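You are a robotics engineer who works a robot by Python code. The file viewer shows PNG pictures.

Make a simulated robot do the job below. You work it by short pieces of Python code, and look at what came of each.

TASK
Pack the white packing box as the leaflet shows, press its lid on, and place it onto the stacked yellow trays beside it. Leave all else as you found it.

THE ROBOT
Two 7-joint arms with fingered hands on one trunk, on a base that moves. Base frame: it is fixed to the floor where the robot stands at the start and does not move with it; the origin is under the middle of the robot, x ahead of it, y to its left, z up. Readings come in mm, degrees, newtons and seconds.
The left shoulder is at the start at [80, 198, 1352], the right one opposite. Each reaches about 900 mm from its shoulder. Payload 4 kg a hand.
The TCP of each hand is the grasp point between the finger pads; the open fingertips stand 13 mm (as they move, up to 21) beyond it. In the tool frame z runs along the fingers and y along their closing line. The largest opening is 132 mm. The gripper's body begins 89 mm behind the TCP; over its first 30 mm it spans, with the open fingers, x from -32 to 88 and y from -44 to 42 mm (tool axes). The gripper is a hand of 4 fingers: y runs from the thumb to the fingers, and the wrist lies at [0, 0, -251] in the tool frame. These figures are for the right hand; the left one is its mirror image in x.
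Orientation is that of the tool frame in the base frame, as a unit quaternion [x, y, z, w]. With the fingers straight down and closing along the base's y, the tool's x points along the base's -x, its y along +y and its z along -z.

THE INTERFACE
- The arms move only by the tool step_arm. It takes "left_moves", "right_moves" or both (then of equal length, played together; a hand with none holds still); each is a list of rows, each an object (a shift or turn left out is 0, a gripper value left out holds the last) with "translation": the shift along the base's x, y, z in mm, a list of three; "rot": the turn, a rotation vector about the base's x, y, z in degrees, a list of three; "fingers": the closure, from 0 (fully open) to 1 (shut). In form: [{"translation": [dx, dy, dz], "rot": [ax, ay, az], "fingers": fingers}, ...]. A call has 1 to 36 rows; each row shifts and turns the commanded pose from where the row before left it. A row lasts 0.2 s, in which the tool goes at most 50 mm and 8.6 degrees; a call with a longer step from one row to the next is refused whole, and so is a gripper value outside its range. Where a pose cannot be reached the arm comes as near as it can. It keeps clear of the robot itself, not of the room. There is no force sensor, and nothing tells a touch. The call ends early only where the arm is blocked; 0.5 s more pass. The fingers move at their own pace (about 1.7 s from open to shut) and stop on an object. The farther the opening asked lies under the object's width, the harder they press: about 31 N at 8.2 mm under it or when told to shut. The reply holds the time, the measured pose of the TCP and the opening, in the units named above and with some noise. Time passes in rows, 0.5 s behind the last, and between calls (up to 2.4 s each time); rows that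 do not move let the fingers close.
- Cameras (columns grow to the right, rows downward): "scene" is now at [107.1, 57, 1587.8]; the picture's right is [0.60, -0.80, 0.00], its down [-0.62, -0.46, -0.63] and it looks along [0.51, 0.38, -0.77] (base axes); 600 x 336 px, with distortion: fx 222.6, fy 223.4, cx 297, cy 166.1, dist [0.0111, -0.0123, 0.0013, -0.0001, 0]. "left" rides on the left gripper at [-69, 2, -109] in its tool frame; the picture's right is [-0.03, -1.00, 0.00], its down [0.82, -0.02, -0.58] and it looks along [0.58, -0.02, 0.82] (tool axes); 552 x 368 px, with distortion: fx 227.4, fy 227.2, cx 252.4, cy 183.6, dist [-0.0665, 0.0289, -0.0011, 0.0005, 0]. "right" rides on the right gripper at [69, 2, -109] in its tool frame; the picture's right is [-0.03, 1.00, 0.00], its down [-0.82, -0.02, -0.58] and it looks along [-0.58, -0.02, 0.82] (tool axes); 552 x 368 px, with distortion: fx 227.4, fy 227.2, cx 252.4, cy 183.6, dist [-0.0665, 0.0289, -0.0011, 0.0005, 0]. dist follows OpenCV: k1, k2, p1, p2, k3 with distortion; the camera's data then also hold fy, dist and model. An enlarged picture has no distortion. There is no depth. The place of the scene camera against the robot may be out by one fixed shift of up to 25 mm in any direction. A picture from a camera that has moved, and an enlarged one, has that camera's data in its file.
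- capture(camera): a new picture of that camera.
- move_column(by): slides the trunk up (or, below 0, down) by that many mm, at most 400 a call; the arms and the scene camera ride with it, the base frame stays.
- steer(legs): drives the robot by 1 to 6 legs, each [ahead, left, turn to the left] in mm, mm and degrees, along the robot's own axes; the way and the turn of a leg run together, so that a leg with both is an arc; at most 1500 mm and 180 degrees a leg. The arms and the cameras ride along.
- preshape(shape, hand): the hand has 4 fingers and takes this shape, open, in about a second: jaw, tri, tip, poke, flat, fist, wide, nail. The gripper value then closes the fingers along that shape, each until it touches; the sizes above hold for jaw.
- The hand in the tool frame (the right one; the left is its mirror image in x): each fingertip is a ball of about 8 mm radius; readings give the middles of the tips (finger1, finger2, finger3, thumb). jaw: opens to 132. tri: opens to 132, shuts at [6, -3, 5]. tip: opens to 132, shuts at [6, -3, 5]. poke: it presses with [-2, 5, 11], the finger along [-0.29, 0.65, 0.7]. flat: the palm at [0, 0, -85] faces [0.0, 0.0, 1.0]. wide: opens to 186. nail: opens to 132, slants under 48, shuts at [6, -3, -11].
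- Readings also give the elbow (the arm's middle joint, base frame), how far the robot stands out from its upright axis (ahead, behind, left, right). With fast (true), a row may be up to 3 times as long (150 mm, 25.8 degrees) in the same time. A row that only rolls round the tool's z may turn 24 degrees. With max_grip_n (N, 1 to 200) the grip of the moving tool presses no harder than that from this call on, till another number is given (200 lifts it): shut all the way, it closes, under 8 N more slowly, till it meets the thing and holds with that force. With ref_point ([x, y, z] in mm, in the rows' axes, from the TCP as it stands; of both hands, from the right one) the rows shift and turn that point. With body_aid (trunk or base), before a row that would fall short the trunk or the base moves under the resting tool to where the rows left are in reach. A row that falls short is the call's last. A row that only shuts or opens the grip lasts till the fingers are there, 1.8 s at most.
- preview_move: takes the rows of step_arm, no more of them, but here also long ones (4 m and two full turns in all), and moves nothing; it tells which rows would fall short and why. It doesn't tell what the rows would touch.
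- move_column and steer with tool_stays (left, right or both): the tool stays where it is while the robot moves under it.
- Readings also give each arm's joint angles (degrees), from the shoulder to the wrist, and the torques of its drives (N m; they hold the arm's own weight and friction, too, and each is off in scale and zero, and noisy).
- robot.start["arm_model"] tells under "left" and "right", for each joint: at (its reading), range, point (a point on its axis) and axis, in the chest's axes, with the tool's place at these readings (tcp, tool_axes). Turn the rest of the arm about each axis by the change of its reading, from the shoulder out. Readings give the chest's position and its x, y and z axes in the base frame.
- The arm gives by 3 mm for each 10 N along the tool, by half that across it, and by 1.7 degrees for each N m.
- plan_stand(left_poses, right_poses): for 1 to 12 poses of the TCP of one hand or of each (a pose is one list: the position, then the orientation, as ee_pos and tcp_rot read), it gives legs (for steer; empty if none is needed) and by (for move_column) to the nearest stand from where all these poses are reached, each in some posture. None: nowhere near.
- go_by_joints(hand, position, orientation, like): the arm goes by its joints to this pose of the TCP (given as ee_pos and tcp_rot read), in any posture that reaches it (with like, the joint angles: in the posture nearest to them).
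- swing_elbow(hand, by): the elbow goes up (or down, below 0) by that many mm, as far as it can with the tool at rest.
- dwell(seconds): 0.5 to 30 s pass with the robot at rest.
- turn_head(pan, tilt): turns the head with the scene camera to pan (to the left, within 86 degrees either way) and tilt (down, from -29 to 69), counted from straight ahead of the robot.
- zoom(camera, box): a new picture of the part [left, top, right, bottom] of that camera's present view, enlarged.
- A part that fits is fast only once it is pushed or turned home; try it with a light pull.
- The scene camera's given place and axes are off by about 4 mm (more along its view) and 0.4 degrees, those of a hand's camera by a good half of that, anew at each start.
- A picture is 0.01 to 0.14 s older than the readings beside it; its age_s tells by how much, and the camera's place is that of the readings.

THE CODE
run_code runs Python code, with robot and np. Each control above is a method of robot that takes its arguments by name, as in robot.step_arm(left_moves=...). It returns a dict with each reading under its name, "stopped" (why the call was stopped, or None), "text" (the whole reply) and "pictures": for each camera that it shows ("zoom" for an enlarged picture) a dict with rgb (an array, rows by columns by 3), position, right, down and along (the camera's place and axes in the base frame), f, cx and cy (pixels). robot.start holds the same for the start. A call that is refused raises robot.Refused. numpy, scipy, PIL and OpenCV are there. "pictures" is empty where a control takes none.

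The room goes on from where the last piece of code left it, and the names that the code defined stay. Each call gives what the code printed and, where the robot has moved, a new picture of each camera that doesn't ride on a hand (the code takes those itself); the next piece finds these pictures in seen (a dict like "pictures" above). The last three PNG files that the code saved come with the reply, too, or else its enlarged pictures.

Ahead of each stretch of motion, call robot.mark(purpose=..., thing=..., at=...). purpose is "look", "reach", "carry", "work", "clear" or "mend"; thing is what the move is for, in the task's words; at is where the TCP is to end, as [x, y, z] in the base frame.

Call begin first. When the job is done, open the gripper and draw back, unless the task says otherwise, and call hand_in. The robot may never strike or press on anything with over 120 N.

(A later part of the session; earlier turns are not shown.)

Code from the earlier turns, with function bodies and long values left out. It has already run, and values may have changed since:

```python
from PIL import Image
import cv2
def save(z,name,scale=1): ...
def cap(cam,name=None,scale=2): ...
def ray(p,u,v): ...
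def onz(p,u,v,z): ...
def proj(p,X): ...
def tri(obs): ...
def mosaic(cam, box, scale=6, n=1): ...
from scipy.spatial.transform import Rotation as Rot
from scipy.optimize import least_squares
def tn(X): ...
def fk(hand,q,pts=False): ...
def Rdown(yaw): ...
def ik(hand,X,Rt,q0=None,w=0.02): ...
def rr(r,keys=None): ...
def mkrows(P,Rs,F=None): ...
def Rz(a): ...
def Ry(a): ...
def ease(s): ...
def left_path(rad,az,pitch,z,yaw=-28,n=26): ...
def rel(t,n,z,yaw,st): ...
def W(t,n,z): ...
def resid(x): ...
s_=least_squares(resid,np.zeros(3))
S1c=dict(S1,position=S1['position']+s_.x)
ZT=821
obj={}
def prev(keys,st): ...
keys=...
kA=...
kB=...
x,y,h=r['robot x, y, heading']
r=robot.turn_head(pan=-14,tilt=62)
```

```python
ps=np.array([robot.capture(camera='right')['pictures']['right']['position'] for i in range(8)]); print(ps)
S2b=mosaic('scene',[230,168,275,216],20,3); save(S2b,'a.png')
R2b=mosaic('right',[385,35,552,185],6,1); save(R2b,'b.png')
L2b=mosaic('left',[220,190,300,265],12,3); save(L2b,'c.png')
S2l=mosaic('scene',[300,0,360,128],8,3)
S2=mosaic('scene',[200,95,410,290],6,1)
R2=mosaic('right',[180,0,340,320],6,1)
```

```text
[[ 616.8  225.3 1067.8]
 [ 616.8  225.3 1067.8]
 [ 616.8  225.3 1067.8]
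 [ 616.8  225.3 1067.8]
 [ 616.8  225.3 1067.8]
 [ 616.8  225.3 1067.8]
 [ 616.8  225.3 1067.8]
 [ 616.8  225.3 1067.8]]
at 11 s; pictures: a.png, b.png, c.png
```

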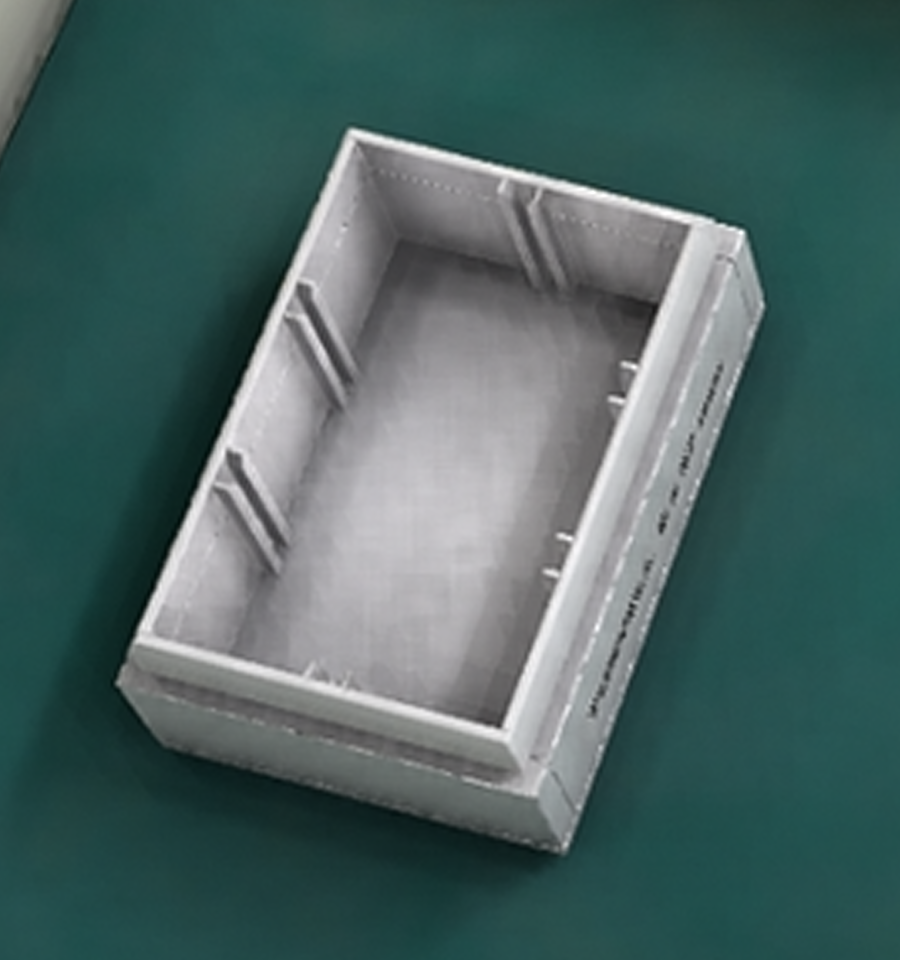

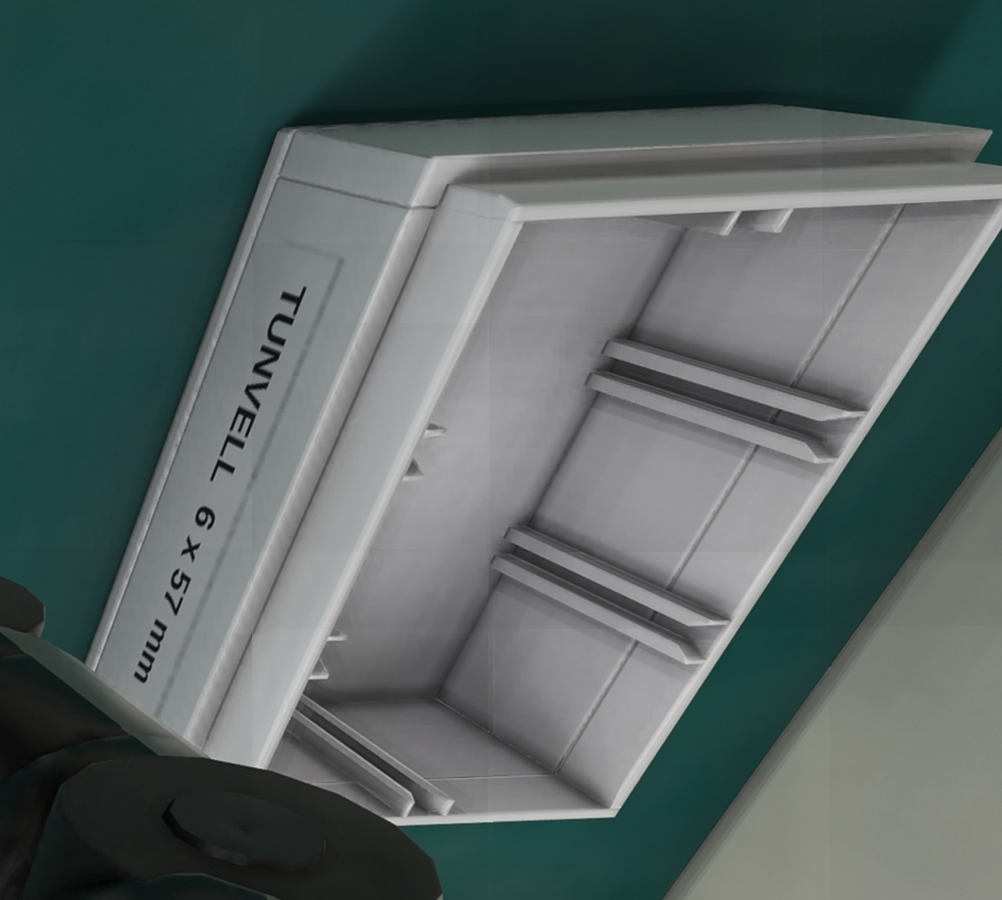

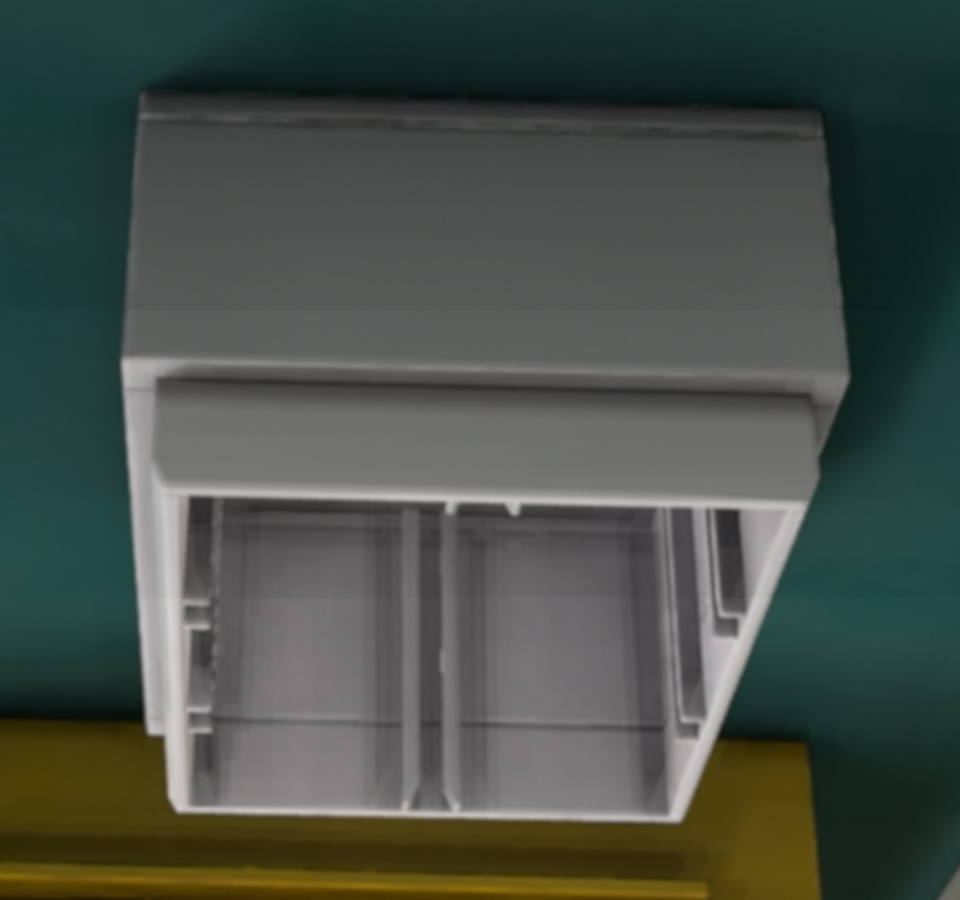

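```python
save(S2l,'a.png');save(S2,'b.png')
R2k=mosaic('right',[185,175,300,305],8,2); save(R2k,'c.png')
```

```text
at 11 s; pictures: a.png, b.png, c.png
```

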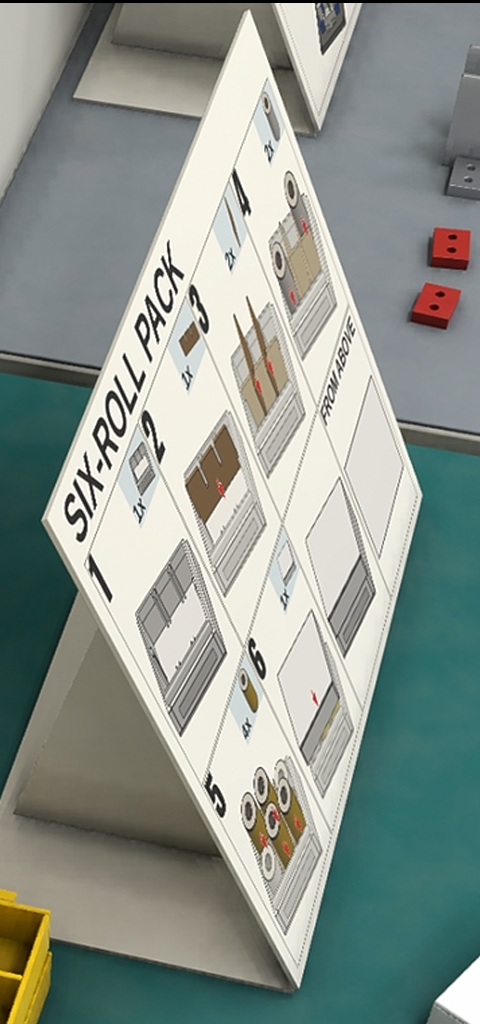

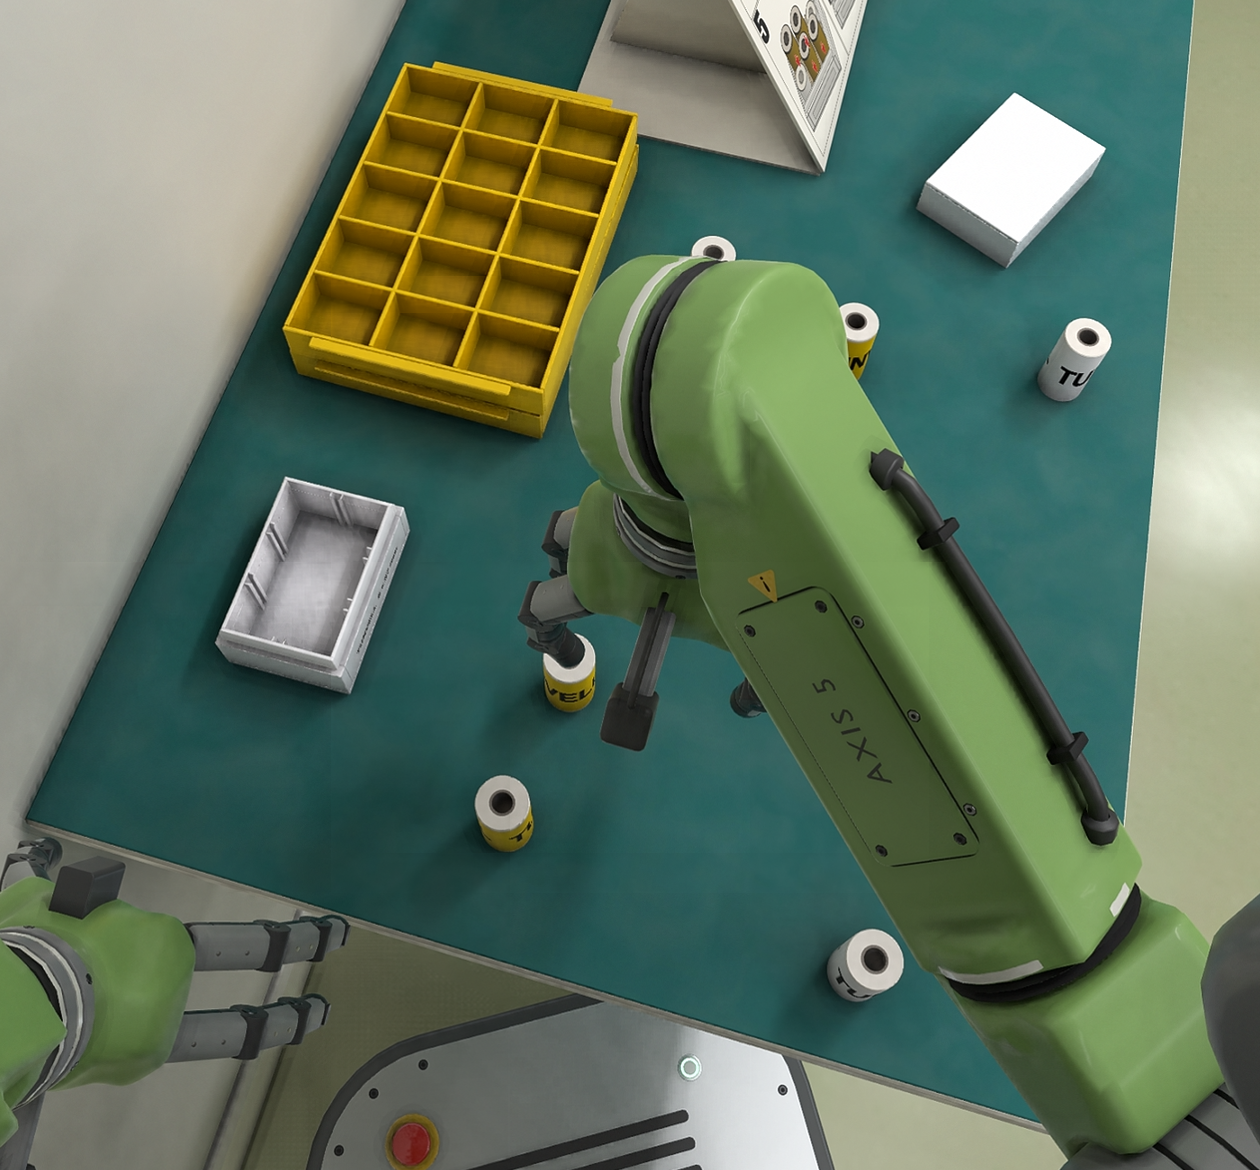

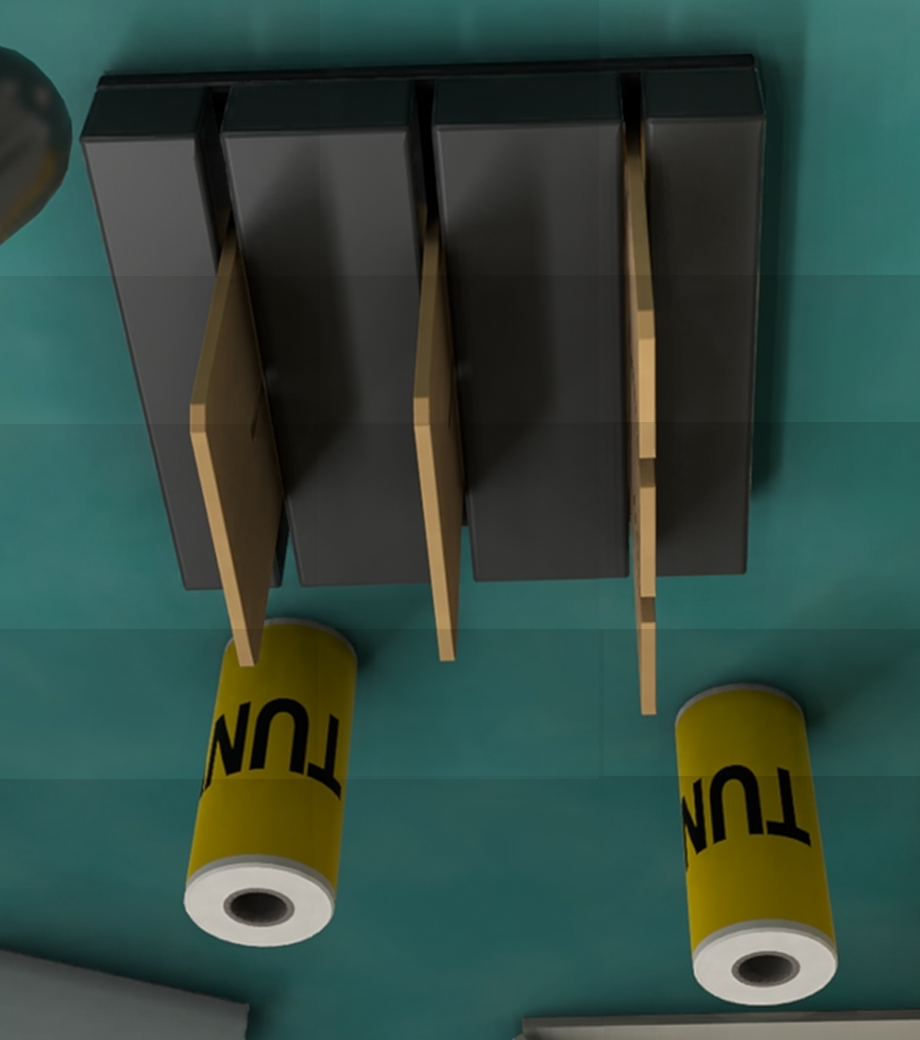

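```python
src=np.float32([[46,520],[249,10],[422,495],[300,990]])
Hm=cv2.getPerspectiveTransform(src,np.float32([[0,0],[1400,0],[1400,990],[0,990]]))
Image.fromarray(cv2.warpPerspective(S2l['rgb'],Hm,(1400,990),flags=cv2.INTER_CUBIC)).save('a.png')
def adj(p,d):
    Rm=Rot.from_rotvec(np.radians(d[3:6])).as_matrix()
    return dict(p,position=p['position']+d[:3],right=Rm@p['right'],down=Rm@p['down'],along=Rm@p['along'])
def bpt(b,g,k):
    kind,st,sn=k
    L,Wd,z={'in':(g[2],g[3],g[5]),'sh':(g[0],g[1],g[4]),'bo':(g[0],g[1],0),'fl':(g[2],g[3],g[6])}[kind]
    return np.array([b[0],b[1],b[2]])+Rz(b[3])@np.array([st*L/2,sn*Wd/2,z])
OB=[(S2b,[(('in',1,1),354,139),(('in',1,-1),692,224),(('in',-1,-1),502,729),(('in',-1,1),152,635),(('sh',1,-1),745,230),(('sh',-1,-1),539,797),(('sh',-1,1),116,683),(('bo',1,-1),765,307),(('bo',-1,-1),567,854),(('bo',-1,1),164,748),(('fl',1,1),398,241)]),
(R2b,[(('in',-1,-1),524,221),(('in',1,1),612,809),(('sh',-1,-1),432,157),(('sh',-1,1),992,129),(('bo',-1,-1),278,130),(('bo',-1,1),768,104),(('fl',1,1),438,698)]),
(L2b,[(('bo',-1,-1),143,93),(('bo',-1,1),820,111),(('sh',-1,-1),122,358),(('sh',-1,1),850,375),(('in',-1,-1),188,497),(('in',-1,1),786,508),(('in',1,-1),191,806),(('in',1,1),668,813),(('sh',1,-1),147,734)])]
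def res(x):
    b,g=x[:4],x[4:11]; out=[]
    for i,(p,obs) in enumerate(OB):
        d=x[11+6*i:17+6*i]; q=adj(p,d)
        for k,u,v in obs:
            X=bpt(b,g,k); out+=list((proj(q,X)[0]-(u,v))/p['f']*np.linalg.norm(X-p['position'])/0.25)
        out+=list(d/(np.array([12,12,12,.4,.4,.4]) if i==0 else np.array([1.5,1.5,1.5,.2,.2,.2])))
    return out
x0=np.r_[W(737,248,821),16.5,105,77,95,67,32,45,3,np.zeros(18)]
f_=least_squares(res,x0); np.set_printoptions(precision=2)
print(tn(f_.x[:3]),f_.x[:4],'L W Li Wi sh rim floor',f_.x[4:11],'\n',f_.x[11:].reshape(3,6),np.abs(f_.fun).max())
BOX=f_.x[:4].copy();G=f_.x[4:11].copy(); dS=f_.x[11:17].copy()
def boxc(X,b=None):
    b=BOX if b is None else b; return Rz(-b[3])@(np.array(X)-b[:3])
Sb=adj(S2b,dS)
print('rib tips',[boxc(onz(Sb,u,v,BOX[2]+G[5]-0.5)) for u,v in [(502,186),(538,194),(305,283),(292,316),(234,450),(220,484),(628,365),(615,400),(564,538),(550,573),(313,668),(348,680)]])
for nm,a,b in [('long_n',(646,386),(647,337)),('long_f',(670,302),(648,714)),('s1n',(702,389),(421,419)),('s1f',(717,330),(447,660)),('s2n',(755,402),(198,429)),('s2f',(767,342),(248,665)),('y3',(660,216),(765,969)),('y4',(794,271),(259,907))]:
    X,e=tri([(S1c,*a),(R2k,*b)]); print(nm,tn(X),e,[tn(onz(R2k,*b,z)) for z in (862,866)])
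```

```text
[741.93 252.13 820.87] [639.77 452.47 820.87  17.33] L W Li Wi sh rim floor [108.47  75.87  95.75  62.89  33.03  45.17   4.04] 
 [[-1.72  4.57  6.55  0.2  -0.41 -0.16]
 [ 0.65  2.28 -0.11 -0.08  0.21 -0.31]
 [-0.7  -2.41  0.11  0.16 -0.02  0.14]] 2.3449154395292475
rib tips [array([46.48,  3.34, 44.67]), array([46.65, -3.36, 44.67]), array([19.78, 30.18, 44.67]), array([13.27, 30.06, 44.67]), array([-12.86,  30.47,  44.67]), array([-19.33,  30.45,  44.67]), array([ 19.67, -29.68,  44.67]), array([ 12.87, -29.69,  44.67]), array([-13.38, -29.77,  44.67]), array([-19.95, -29.62,  44.67]), array([-46.17,   3.02,  44.67]), array([-46.63,  -3.41,  44.67])]
long_n [760.73  48.01 959.54] [1.0, 1.0] [array([853.62,  53.1 , 862.  ]), array([849.77,  52.86, 866.  ])]
long_f [917.48  52.38 884.69] [0.3, 0.3] [array([949.9 ,  54.12, 862.  ]), array([944.17,  53.86, 866.  ])]
s1n [864.86  17.35 866.82] [0.6, 0.6] [array([870.71,  16.88, 862.  ]), array([866.52,  17.35, 866.  ])]
s1f [907.64  18.89 880.06] [1.0, 1.0] [array([932.76,  17.65, 862.  ]), array([927.37,  18.1 , 866.  ])]
s2n [860.91 -16.48 871.36] [0.8, 0.8] [array([871.97, -19.28, 862.  ]), array([867.76, -18.11, 866.  ])]
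s2f [909.78 -14.11 878.47] [0.9, 0.9] [array([933.14, -18.45, 862.  ]), array([927.74, -17.3 , 866.  ])]
y3 [1005.74   76.3   880.73] [0.2, 0.2] [array([1040.71,   80.06,  862.  ]), array([1033.22,   79.3 ,  866.  ])]
y4 [983.54 -20.54 878.75] [0.4, 0.4] [array([1013.1 ,  -25.68,  862.  ]), array([1006.15,  -24.38,  866.  ])]
at 11 s; pictures: a.png
```

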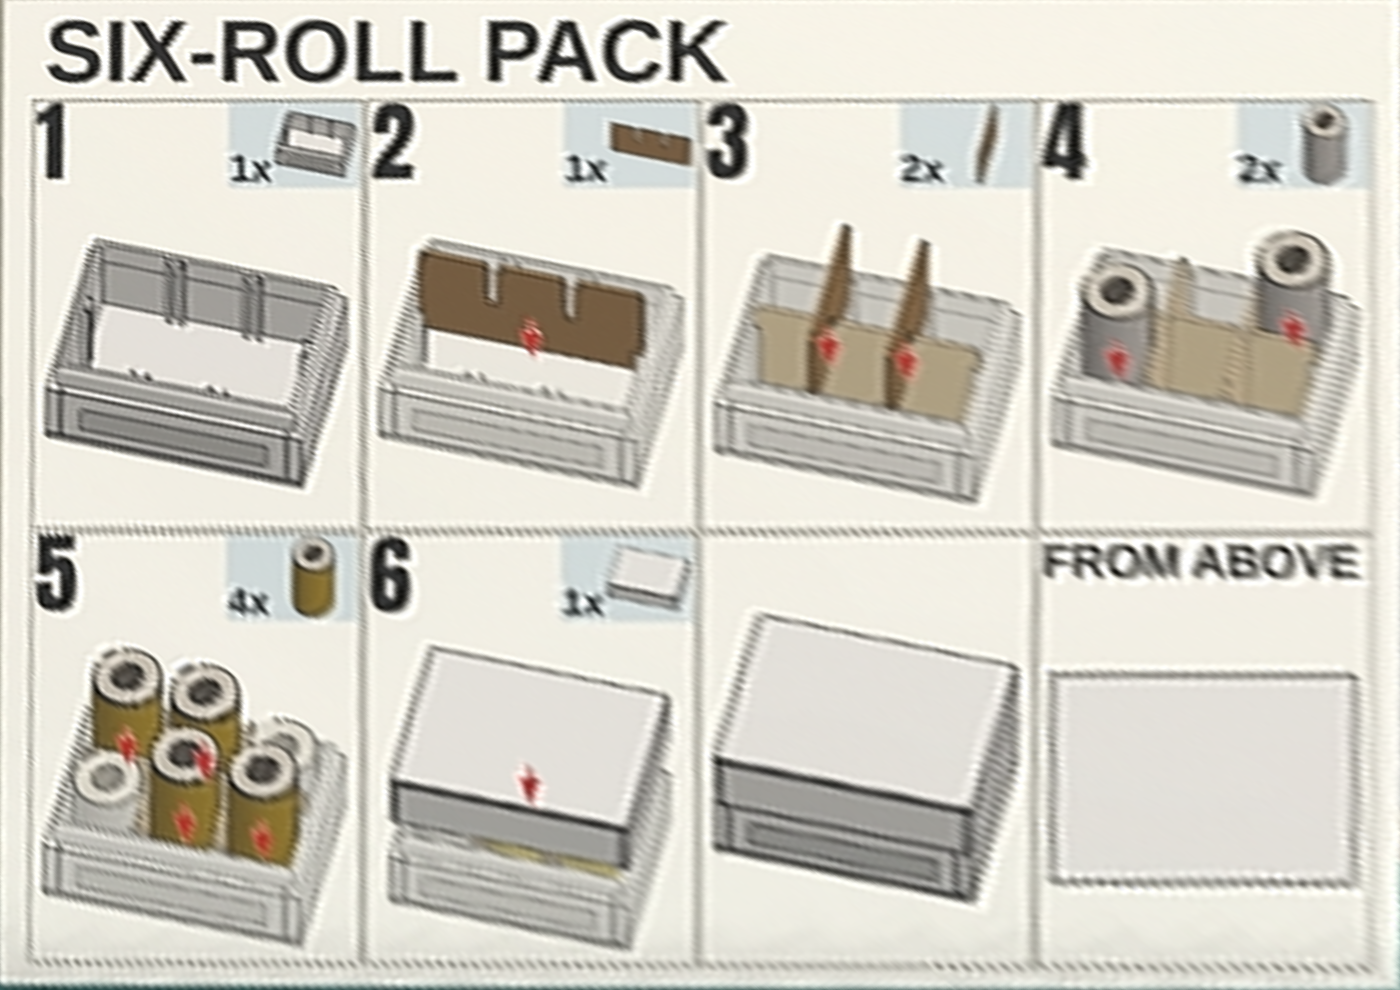

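```python
ST={'r':r}
# commanded pose is tracked here
CMD={'p':np.array([684.5,243.6,959.3]),'R':Rdown(16.4),'f':0.45}
def Rq(q): return Rot.from_quat(q).as_matrix()
def tool_of(p,hand='right'):
    pass
def yaw_of(Rm): 
    return np.degrees(np.arctan2(-Rm[0,1],Rm[1,1]))
def report(r,hand='right'):
    p=np.array(r[hand+'_ee_pos']);Rm=Rq(r[hand+'_tcp_rot'])
    print('stopped',r['stopped'],'t',r['clock'],'pos',p,'tn',tn(p),'box',boxc(p),'yaw %.2f'%yaw_of(Rm),'z-axis',np.degrees(Rm[:2,2]),'w',r[hand+'_grip_width'],'cmd-diff',p-CMD['p'])
    print('  tips',r[hand+'_fingertips'],'q',r[hand+'_joint angles'],'tq',r[hand+'_joint torques'],'chest',r['chest position'])
from scipy.spatial.transform import Slerp
from scipy.interpolate import PchipInterpolator
def path(way,speed=38,rspeed=8.0,minrows=2):
    # way: list of (pos, R or None, fingers or None); smooth path through them from the commanded pose
    P=[CMD['p']];Rs=[CMD['R']];F=[CMD['f']]
    for p,Rm,f in way:
        P.append(np.array(p,float));Rs.append(Rs[-1] if Rm is None else Rm);F.append(F[-1] if f is None else f)
    d=[max(np.linalg.norm(P[i+1]-P[i])/speed,np.degrees(Rot.from_matrix(Rs[i+1]@Rs[i].T).magnitude())/rspeed,0.3) for i in range(len(P)-1)]
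    u=np.r_[0,np.cumsum(d)]
    fp=PchipInterpolator(u,np.array(P)); fr=Slerp(u,Rot.from_matrix(Rs))
    n=max(minrows,int(np.ceil(u[-1]*1.15)))
    while True:
        s=np.linspace(0,1,n+1); uu=np.clip((0.6*s+0.4*ease(s))*u[-1],0,u[-1])
        rows=mkrows(fp(uu),fr(uu).as_matrix(),np.interp(uu,u,F))
        if max(np.linalg.norm(r['translation']) for r in rows)<49 and max(np.linalg.norm(r['rot']) for r in rows)<8.5: break
        n+=1
    if all(f is None for _,_,f in way):
        for r_ in rows: r_.pop('fingers')
    return rows,(P[-1],Rs[-1],F[-1])
def go(way,speed=38,check=True,**kw):
    rows,end=path(way,speed,minrows=kw.pop('minrows',2))
    if check:
        t=robot.preview_move(right_moves=rows)['text']
        if not t.startswith('every row'): print(t); raise RuntimeError('not in reach')
    r=robot.step_arm(right_moves=rows,**kw); CMD['p'],CMD['R'],CMD['f']=end; ST['r']=r; report(r); return r
def grip(f,**kw):
    r=robot.step_arm(right_moves=[{'fingers':float(f)}],**kw); CMD['f']=f; ST['r']=r; report(r); return r
def fw(w): return 1-w/132
def mark(purpose,thing,at): robot.mark(purpose=purpose,thing=thing,at=[float(x) for x in at])
tgt=W(898,53.5,892)
mark('reach','long divider',W(898,53.5,858))
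go([(W(850,52,925),None,fw(30)),(tgt,Rdown(17.0),fw(14))])
R3f=cap('right','a.png'); cap('left','b.png')
```

```text
stopped None t 12.6 pos [845.3 306.7 892.4] tn [897.6   53.99 892.4 ] box [ 152.78 -200.37   71.53] yaw 16.91 z-axis [0. 0.] w 12.7 cmd-diff [-0.53  0.36  0.4 ]
  tips [[17.9, 6.8, 1.7], [-18.0, 7.6, 1.9], [-18.3, -7.2, 2.5], [17.6, -9.8, 3.2]] q [-1.9, -18.6, 60.5, 64.5, 129.5, 135.3, 70.9] tq [-1.94, 8.38, 12.77, 7.04, 0.15, -0.03, 0.03] chest [389.9, 94.6, 1351.7]
at 13 s; pictures: scene, a.png, b.png
```

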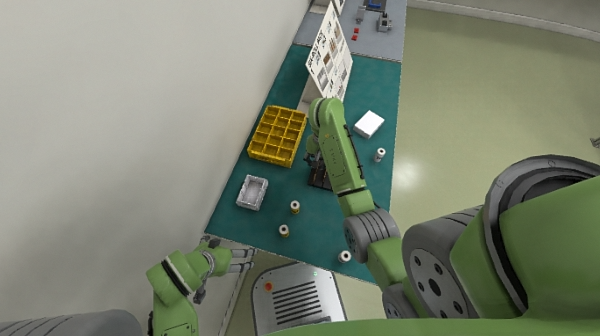

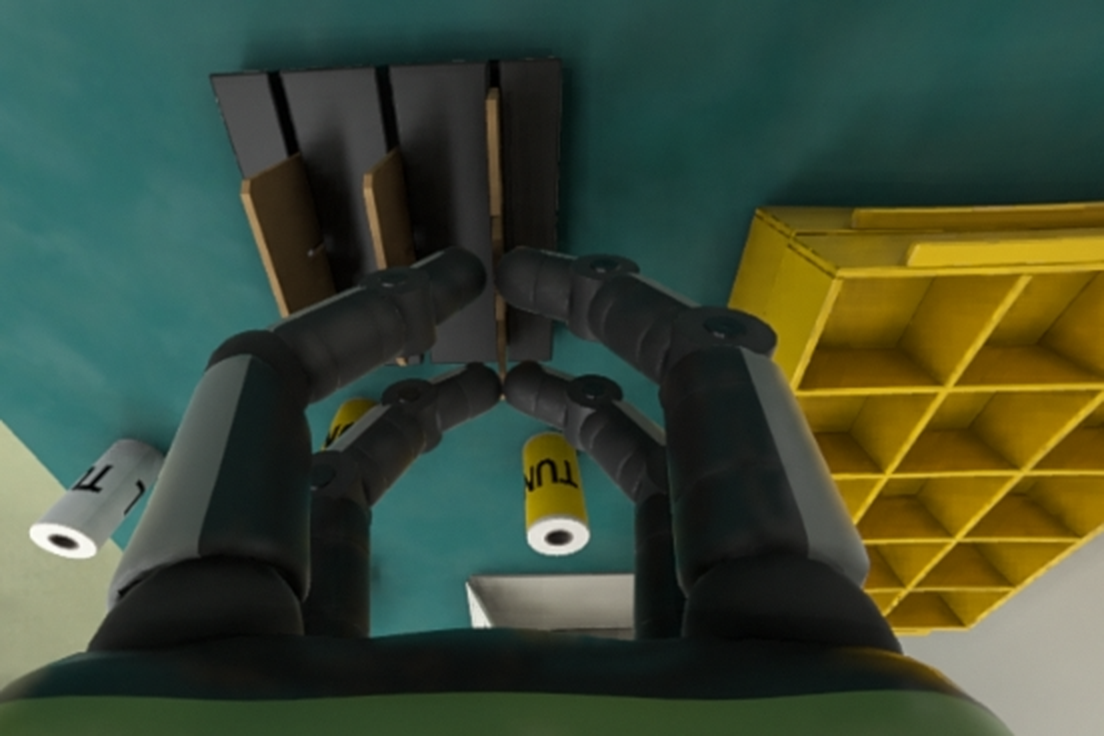

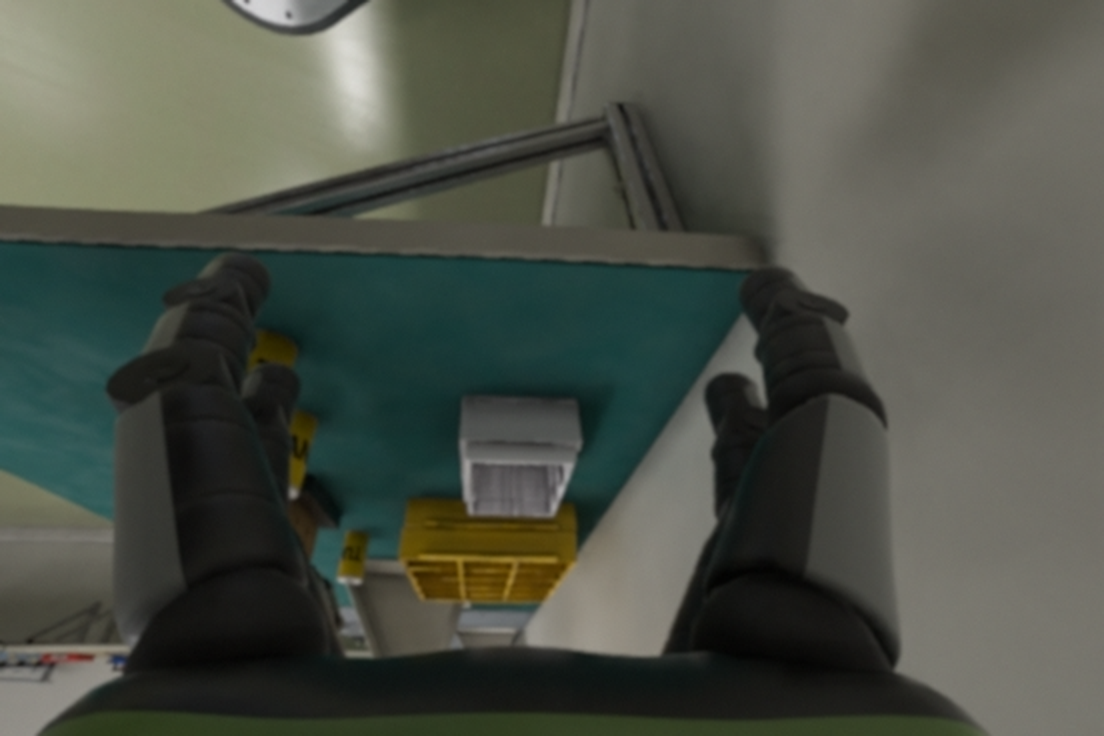

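```python
c=robot.capture(camera='right'); print(c['text']); print(ST['r']['text'])
R3=mosaic('right',[100,20,400,240],4,1); save(R3,'a.png')
def cam_in_tool(p,r,hand='right'):
    Rm=Rq(r[hand+'_tcp_rot']); P=np.array(r[hand+'_ee_pos'])
    return dict(p,position=Rm.T@(p['position']-P),right=Rm.T@p['right'],down=Rm.T@p['down'],along=Rm.T@p['along'])
ct=cam_in_tool(R3f,ST['r']); print(ct['position'],ct['right']*100,ct['down']*100,ct['along']*100)
def onplane(p,u,v,P0,nrm):
    o,d=ray(p,u,v); return o+d*((np.array(P0)-o)@nrm)/(d@nrm)
for nm,(u,v,x) in dict(tip=(520,279,18),dip=(603,264,26),pip=(722,326,28),tipT=(460,275,18),dipT=(390,280,26)).items():
    print(nm,onplane(ct,u/2,v/2,[x,0,0],np.array([1.,0,0])))
```

```text
taken
clock: 12.6
left_ee_pos: [445.2, 373.7, 905.7]
left_tcp_rot: [0.975, 0.159, 0.154, -0.027]
left_grip_width: 132.1
left_shape: jaw
left_fingertips: [[-17.7, 74.4, 5.4], [17.6, 73.7, 4.6], [17.9, -73.9, 5.5], [-17.7, -74.1, 5.5]]
left_joint angles: [-6.1, -51.7, 12.6, 145.1, 151.7, 108.2, 34.4]
left_joint torques: [0.38, -3.05, 4.08, 6.26, 0.19, 0.04, 0.14]
left_elbow: [142.1, 151.4, 1093.4]
right_ee_pos: [845.3, 306.7, 892.4]
right_tcp_rot: [-0.147, 0.989, 0.0, 0.0]
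right_grip_width: 12.7
right_shape: jaw
right_fingertips: [[17.9, 6.8, 1.7], [-18.0, 7.6, 1.9], [-18.3, -7.2, 2.5], [17.6, -9.8, 3.2]]
right_joint angles: [-1.9, -18.6, 60.5, 64.5, 129.5, 135.3, 70.9]
right_joint torques: [-1.94, 8.38, 12.77, 7.04, 0.15, -0.03, 0.03]
right_elbow: [643.9, 78.1, 1090.0]
right joints allow a turn about the tool's z of: [110.0, -250.0]
trunk travel left (down, up): [-762.0, 78.0]
robot x, y, heading: [386.1, 94.4, 46.3]
stands out: [530.0, 275.0, 275.0, 275.0]
chest position: [389.9, 94.6, 1351.7]
chest axes: [[0.6894, 0.7244, -0.0003], [-0.7244, 0.6894, -0.0001], [0.0002, 0.0003, 1.0]]
head pan, tilt: [-14.0, 61.9]
[  69.44    1.25 -108.1 ] [-2.47 99.96 -0.04] [-81.68  -2.04 -57.67] [-57.65  -1.39  81.7 ]
tip [18.    4.15  6.11]
dip [26.   24.08 -3.89]
pip [ 28.    39.33 -37.93]
tipT [ 18.   -12.43   9.74]
dipT [ 26.   -26.54 -10.35]
at 13 s; pictures: a.png
```

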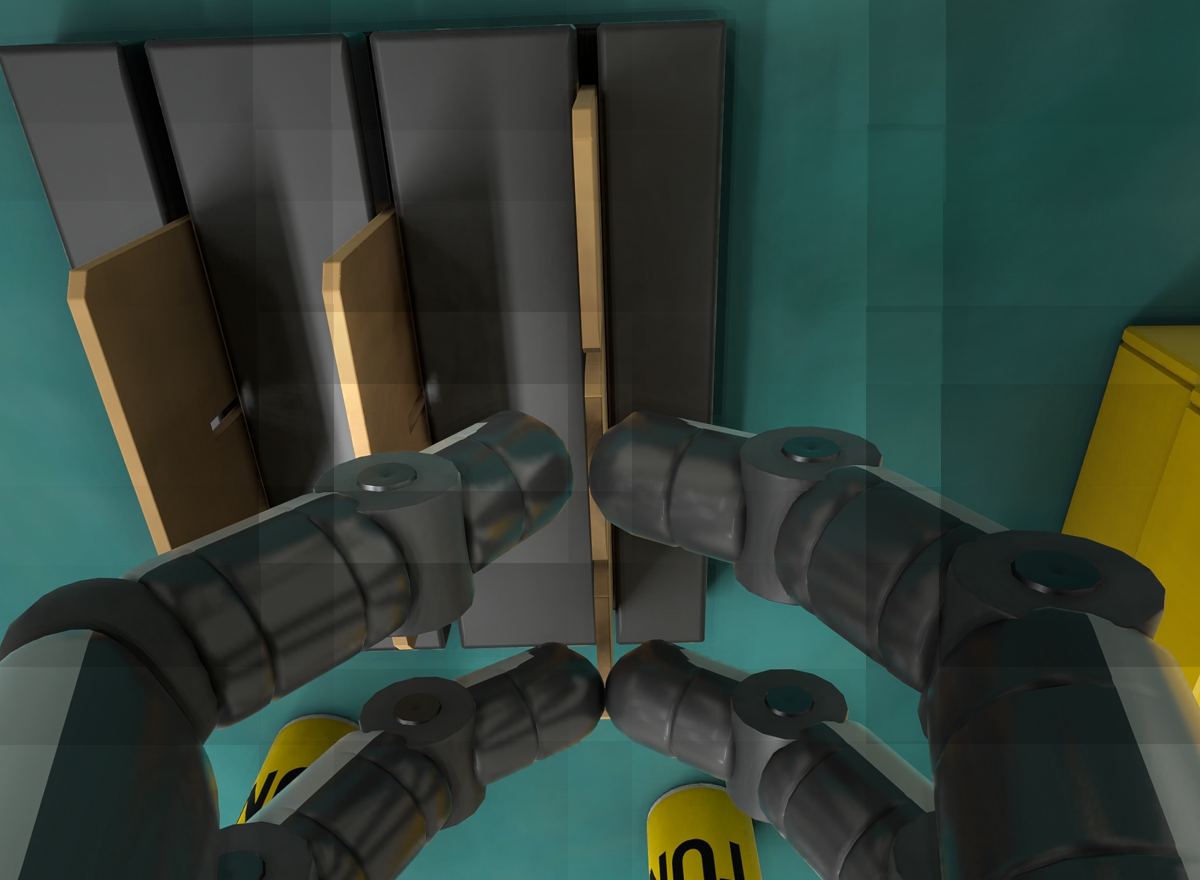

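```python
R3a=mosaic('right',[215,30,275,120],11,2); save(R3a,'a.png')
R3b=mosaic('right',[215,115,290,210],11,2); save(R3b,'b.png')
R2c=mosaic('right',[245,185,285,270],12,1) if False else None
Image.fromarray(R2k['rgb'][100:740,560:720]).resize((320,1280),Image.LANCZOS).save('c.png')
c3=cam_in_tool(R3,ST['r'])
for nm,a,b in [('finger dip',(811,448),(789,701)),('thumb dip',(386,475),(417,708)),('pip',(1057,571),None)]:
    if b is None: continue
    X,e=tri([(c3,*a),(dict(c3,position=c3['position']+[36,0,0]),*b)]); print(nm,X,e)
```

```text
finger dip [ 28.94  23.26 -11.38] [0.4, 0.4]
thumb dip [ 24.11 -27.79  -5.13] [0.7, 0.7]
at 13 s; pictures: a.png, b.png, c.png
```

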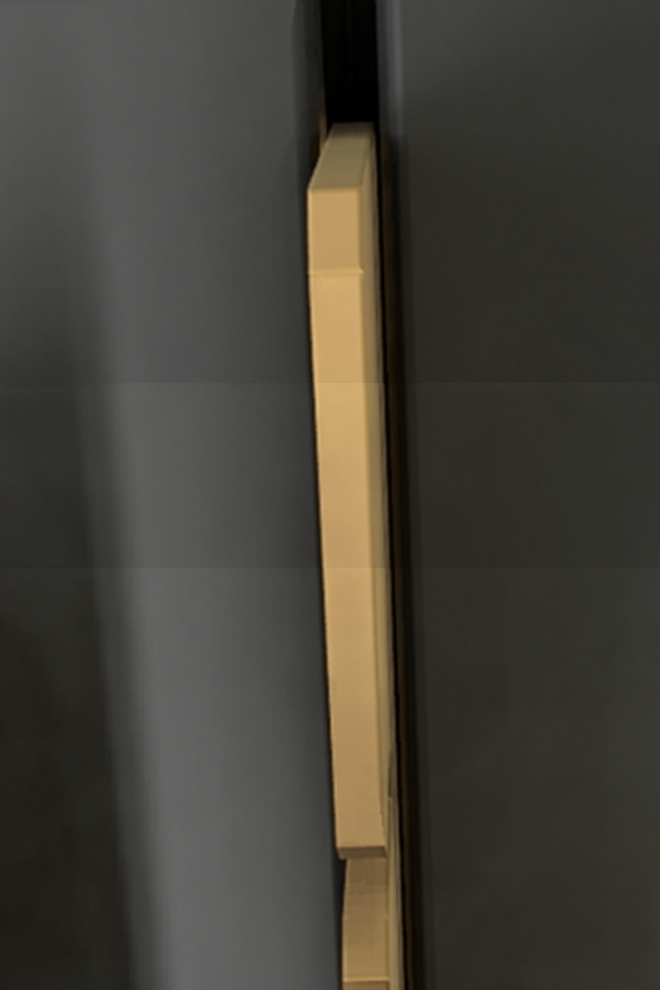

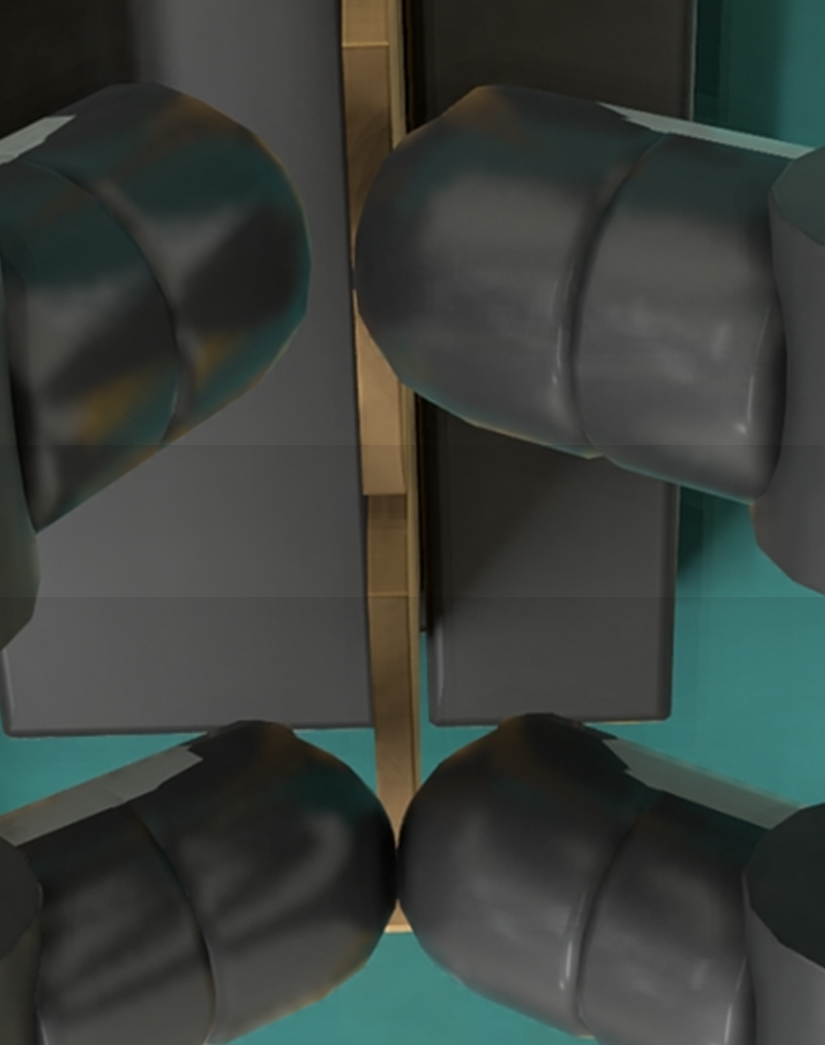

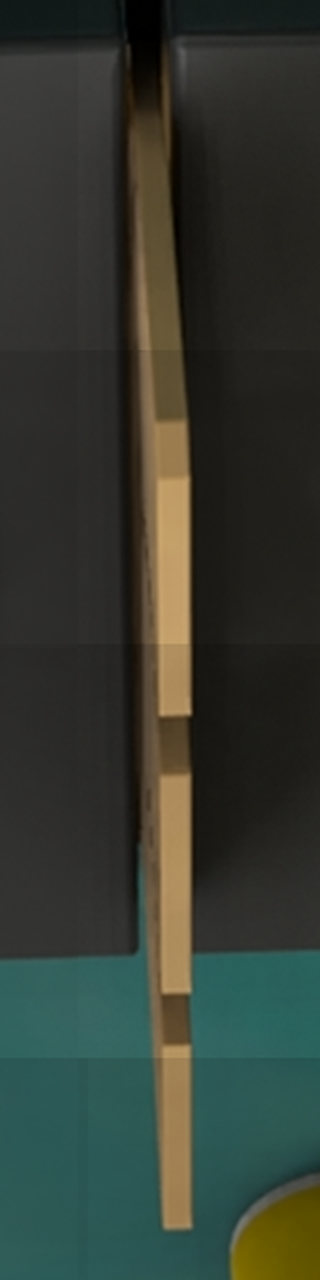

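```python
for nm,a,p,b in [('cham',(172,421),R3a,(334,189)),('top_n',(174,477),R3a,(336,271)),('s1n',(175,716),R3a,(361,847)),('s1f',(175,773),R3b,(365,45)),('s2n',(176,994),R3b,(384,494)),('s2f',(176,1046),R3b,(388,596)),('far',(177,1228),R3b,(397,932))]:
    X,e=tri([(R2k,560+a[0]/2,100+a[1]/2),(p,*b)]); print(nm,tn(X),e,tn(onz(p,*b,864)))
for nm,a,b in [('s1n',(421,419),(331,290)),('s1f',(447,660),(404,650)),('s2n',(198,429),(77,301)),('s1cham',(421,398),(330,263)),('rackc',(765,120),(722,24)),('rackfar',(745,573),(703,640))]:
    X,e=tri([(R2k,*a),(R3,*b)]); print(nm,tn(X),e,tn(onz(R3,*b,864)))
print('thick',np.linalg.norm(onz(R3a,309,271,864)-onz(R3a,363,271,864)))
print('y3',*tri([(R2k,765,969),(R3f,558/2,536/2)]))
c3b=cam_in_tool(R3b,ST['r'])
print('gap near',onplane(c3b,332,265,[18,0,0],np.array([1.,0,0])),'far',onplane(c3b,398,868,[-18,0,0],np.array([1.,0,0])))
```

```text
cham [837.5   51.74 873.31] [0.5, 0.5] [838.24  51.   864.  ]
top_n [840.36  51.79 876.14] [0.5, 0.5] [841.61  50.98 864.  ]
s1n [865.    52.11 876.54] [0.4, 0.4] [868.79  51.37 864.  ]
s1f [871.75  52.15 876.23] [0.5, 0.5] [876.11  51.38 864.  ]
s2n [897.25  52.46 877.01] [0.4, 0.4] [904.61  51.76 864.  ]
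s2f [904.05  52.53 876.89] [0.4, 0.4] [912.05  51.84 864.  ]
far [929.39  52.69 876.47] [0.6, 0.6] [939.73  51.84 864.  ]
s1n [857.23  18.03 875.08] [0.4, 0.4] [859.92  14.36 864.  ]
s1f [914.79  18.99 875.44] [0.2, 0.2] [922.83  15.51 864.  ]
s2n [857.88 -15.6  875.64] [0.3, 0.3] [860.78 -22.53 864.  ]
s1cham [854.2   18.15 873.69] [0.4, 0.4] [856.3   14.92 864.  ]
rackc [829.8   72.01 838.35] [0.7, 0.7] [829.57  68.65 864.  ]
rackfar [938.69  73.42 839.01] [0.5, 0.5] [921.58  70.14 864.  ]
thick 2.5754716830211257
y3 [939.43 357.06 882.55] [0.6, 0.6]
gap near [18.   -3.9   6.93] far [-18.    -1.62   4.64]
at 13 s; pictures: none, as the robot has not moved
```

```python
r=go([(CMD['p']+W(-4.6,0.3,-2),Rdown(17.1),fw(22))],minrows=3)
R4f=cap('right','a.png')
```

```text
stopped None t 13.7 pos [840.6 305.7 890.3] tn [892.81  54.37 890.3 ] box [ 148.   -199.93   69.43] yaw 16.91 z-axis [0.1  0.13] w 21.5 cmd-diff [-0.73  0.38  0.3 ]
  tips [[18.3, 19.5, 4.8], [-17.7, 19.0, 4.4], [-18.7, -19.1, 4.6], [18.2, -19.1, 4.5]] q [-2.3, -19.5, 60.3, 65.5, 129.7, 135.0, 71.5] tq [-1.27, 8.92, 12.59, 6.83, 0.15, -0.03, -0.01] chest [389.7, 94.9, 1352.4]
at 14 s; pictures: scene, a.png
```

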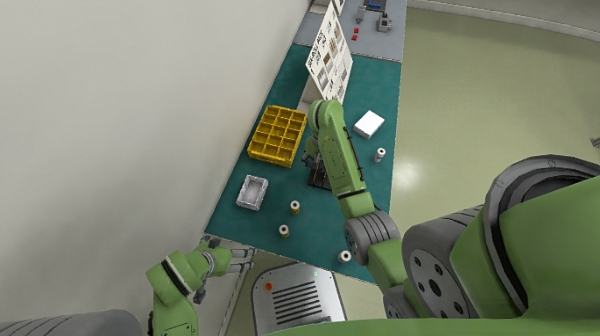

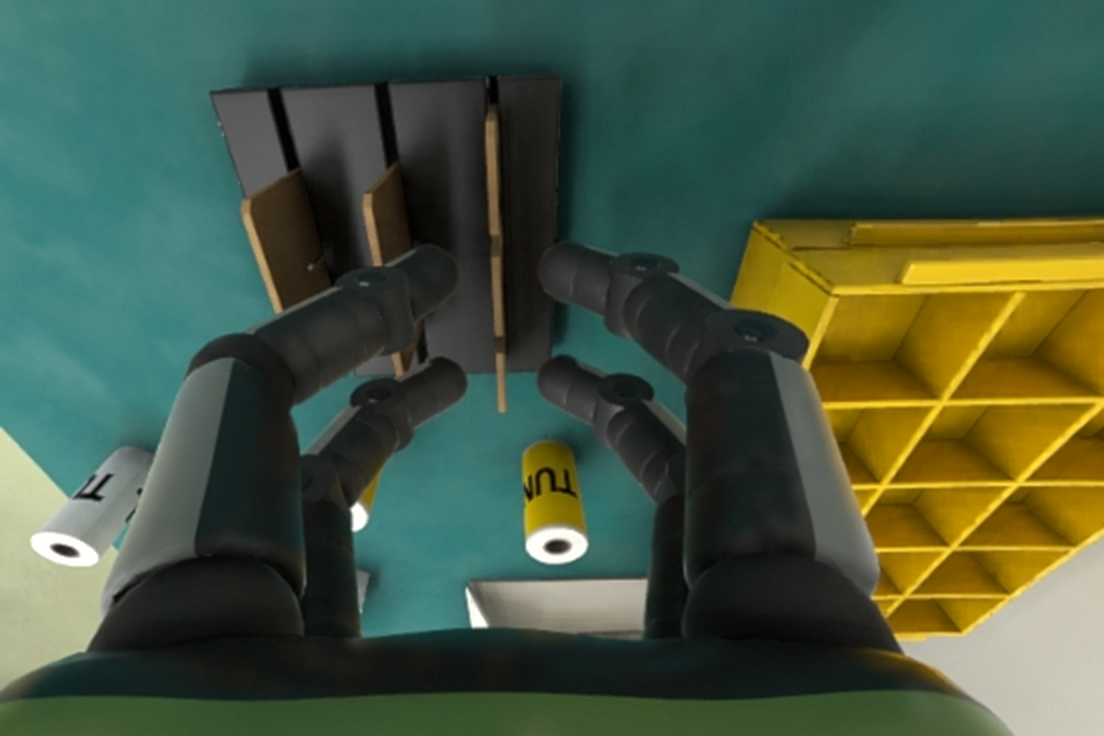

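```python
R4=mosaic('right',[160,100,350,230],6,1); save(R4,'a.png'); r4=ST['r']
R4n=mosaic('right',[100,25,300,135],5,1); save(R4n,'b.png')
c4=cam_in_tool(R4,r4); print(c4['position'],c4['right']*100,c4['down']*100,c4['along']*100)
save(mosaic('scene',[295,135,345,195],16,3),'c.png')
```

```text
[  68.95    1.88 -106.95] [-2.56 99.97  0.15] [-81.81  -2.   -57.48] [-57.46  -1.58  81.84]
at 14 s; pictures: a.png, b.png, c.png
```

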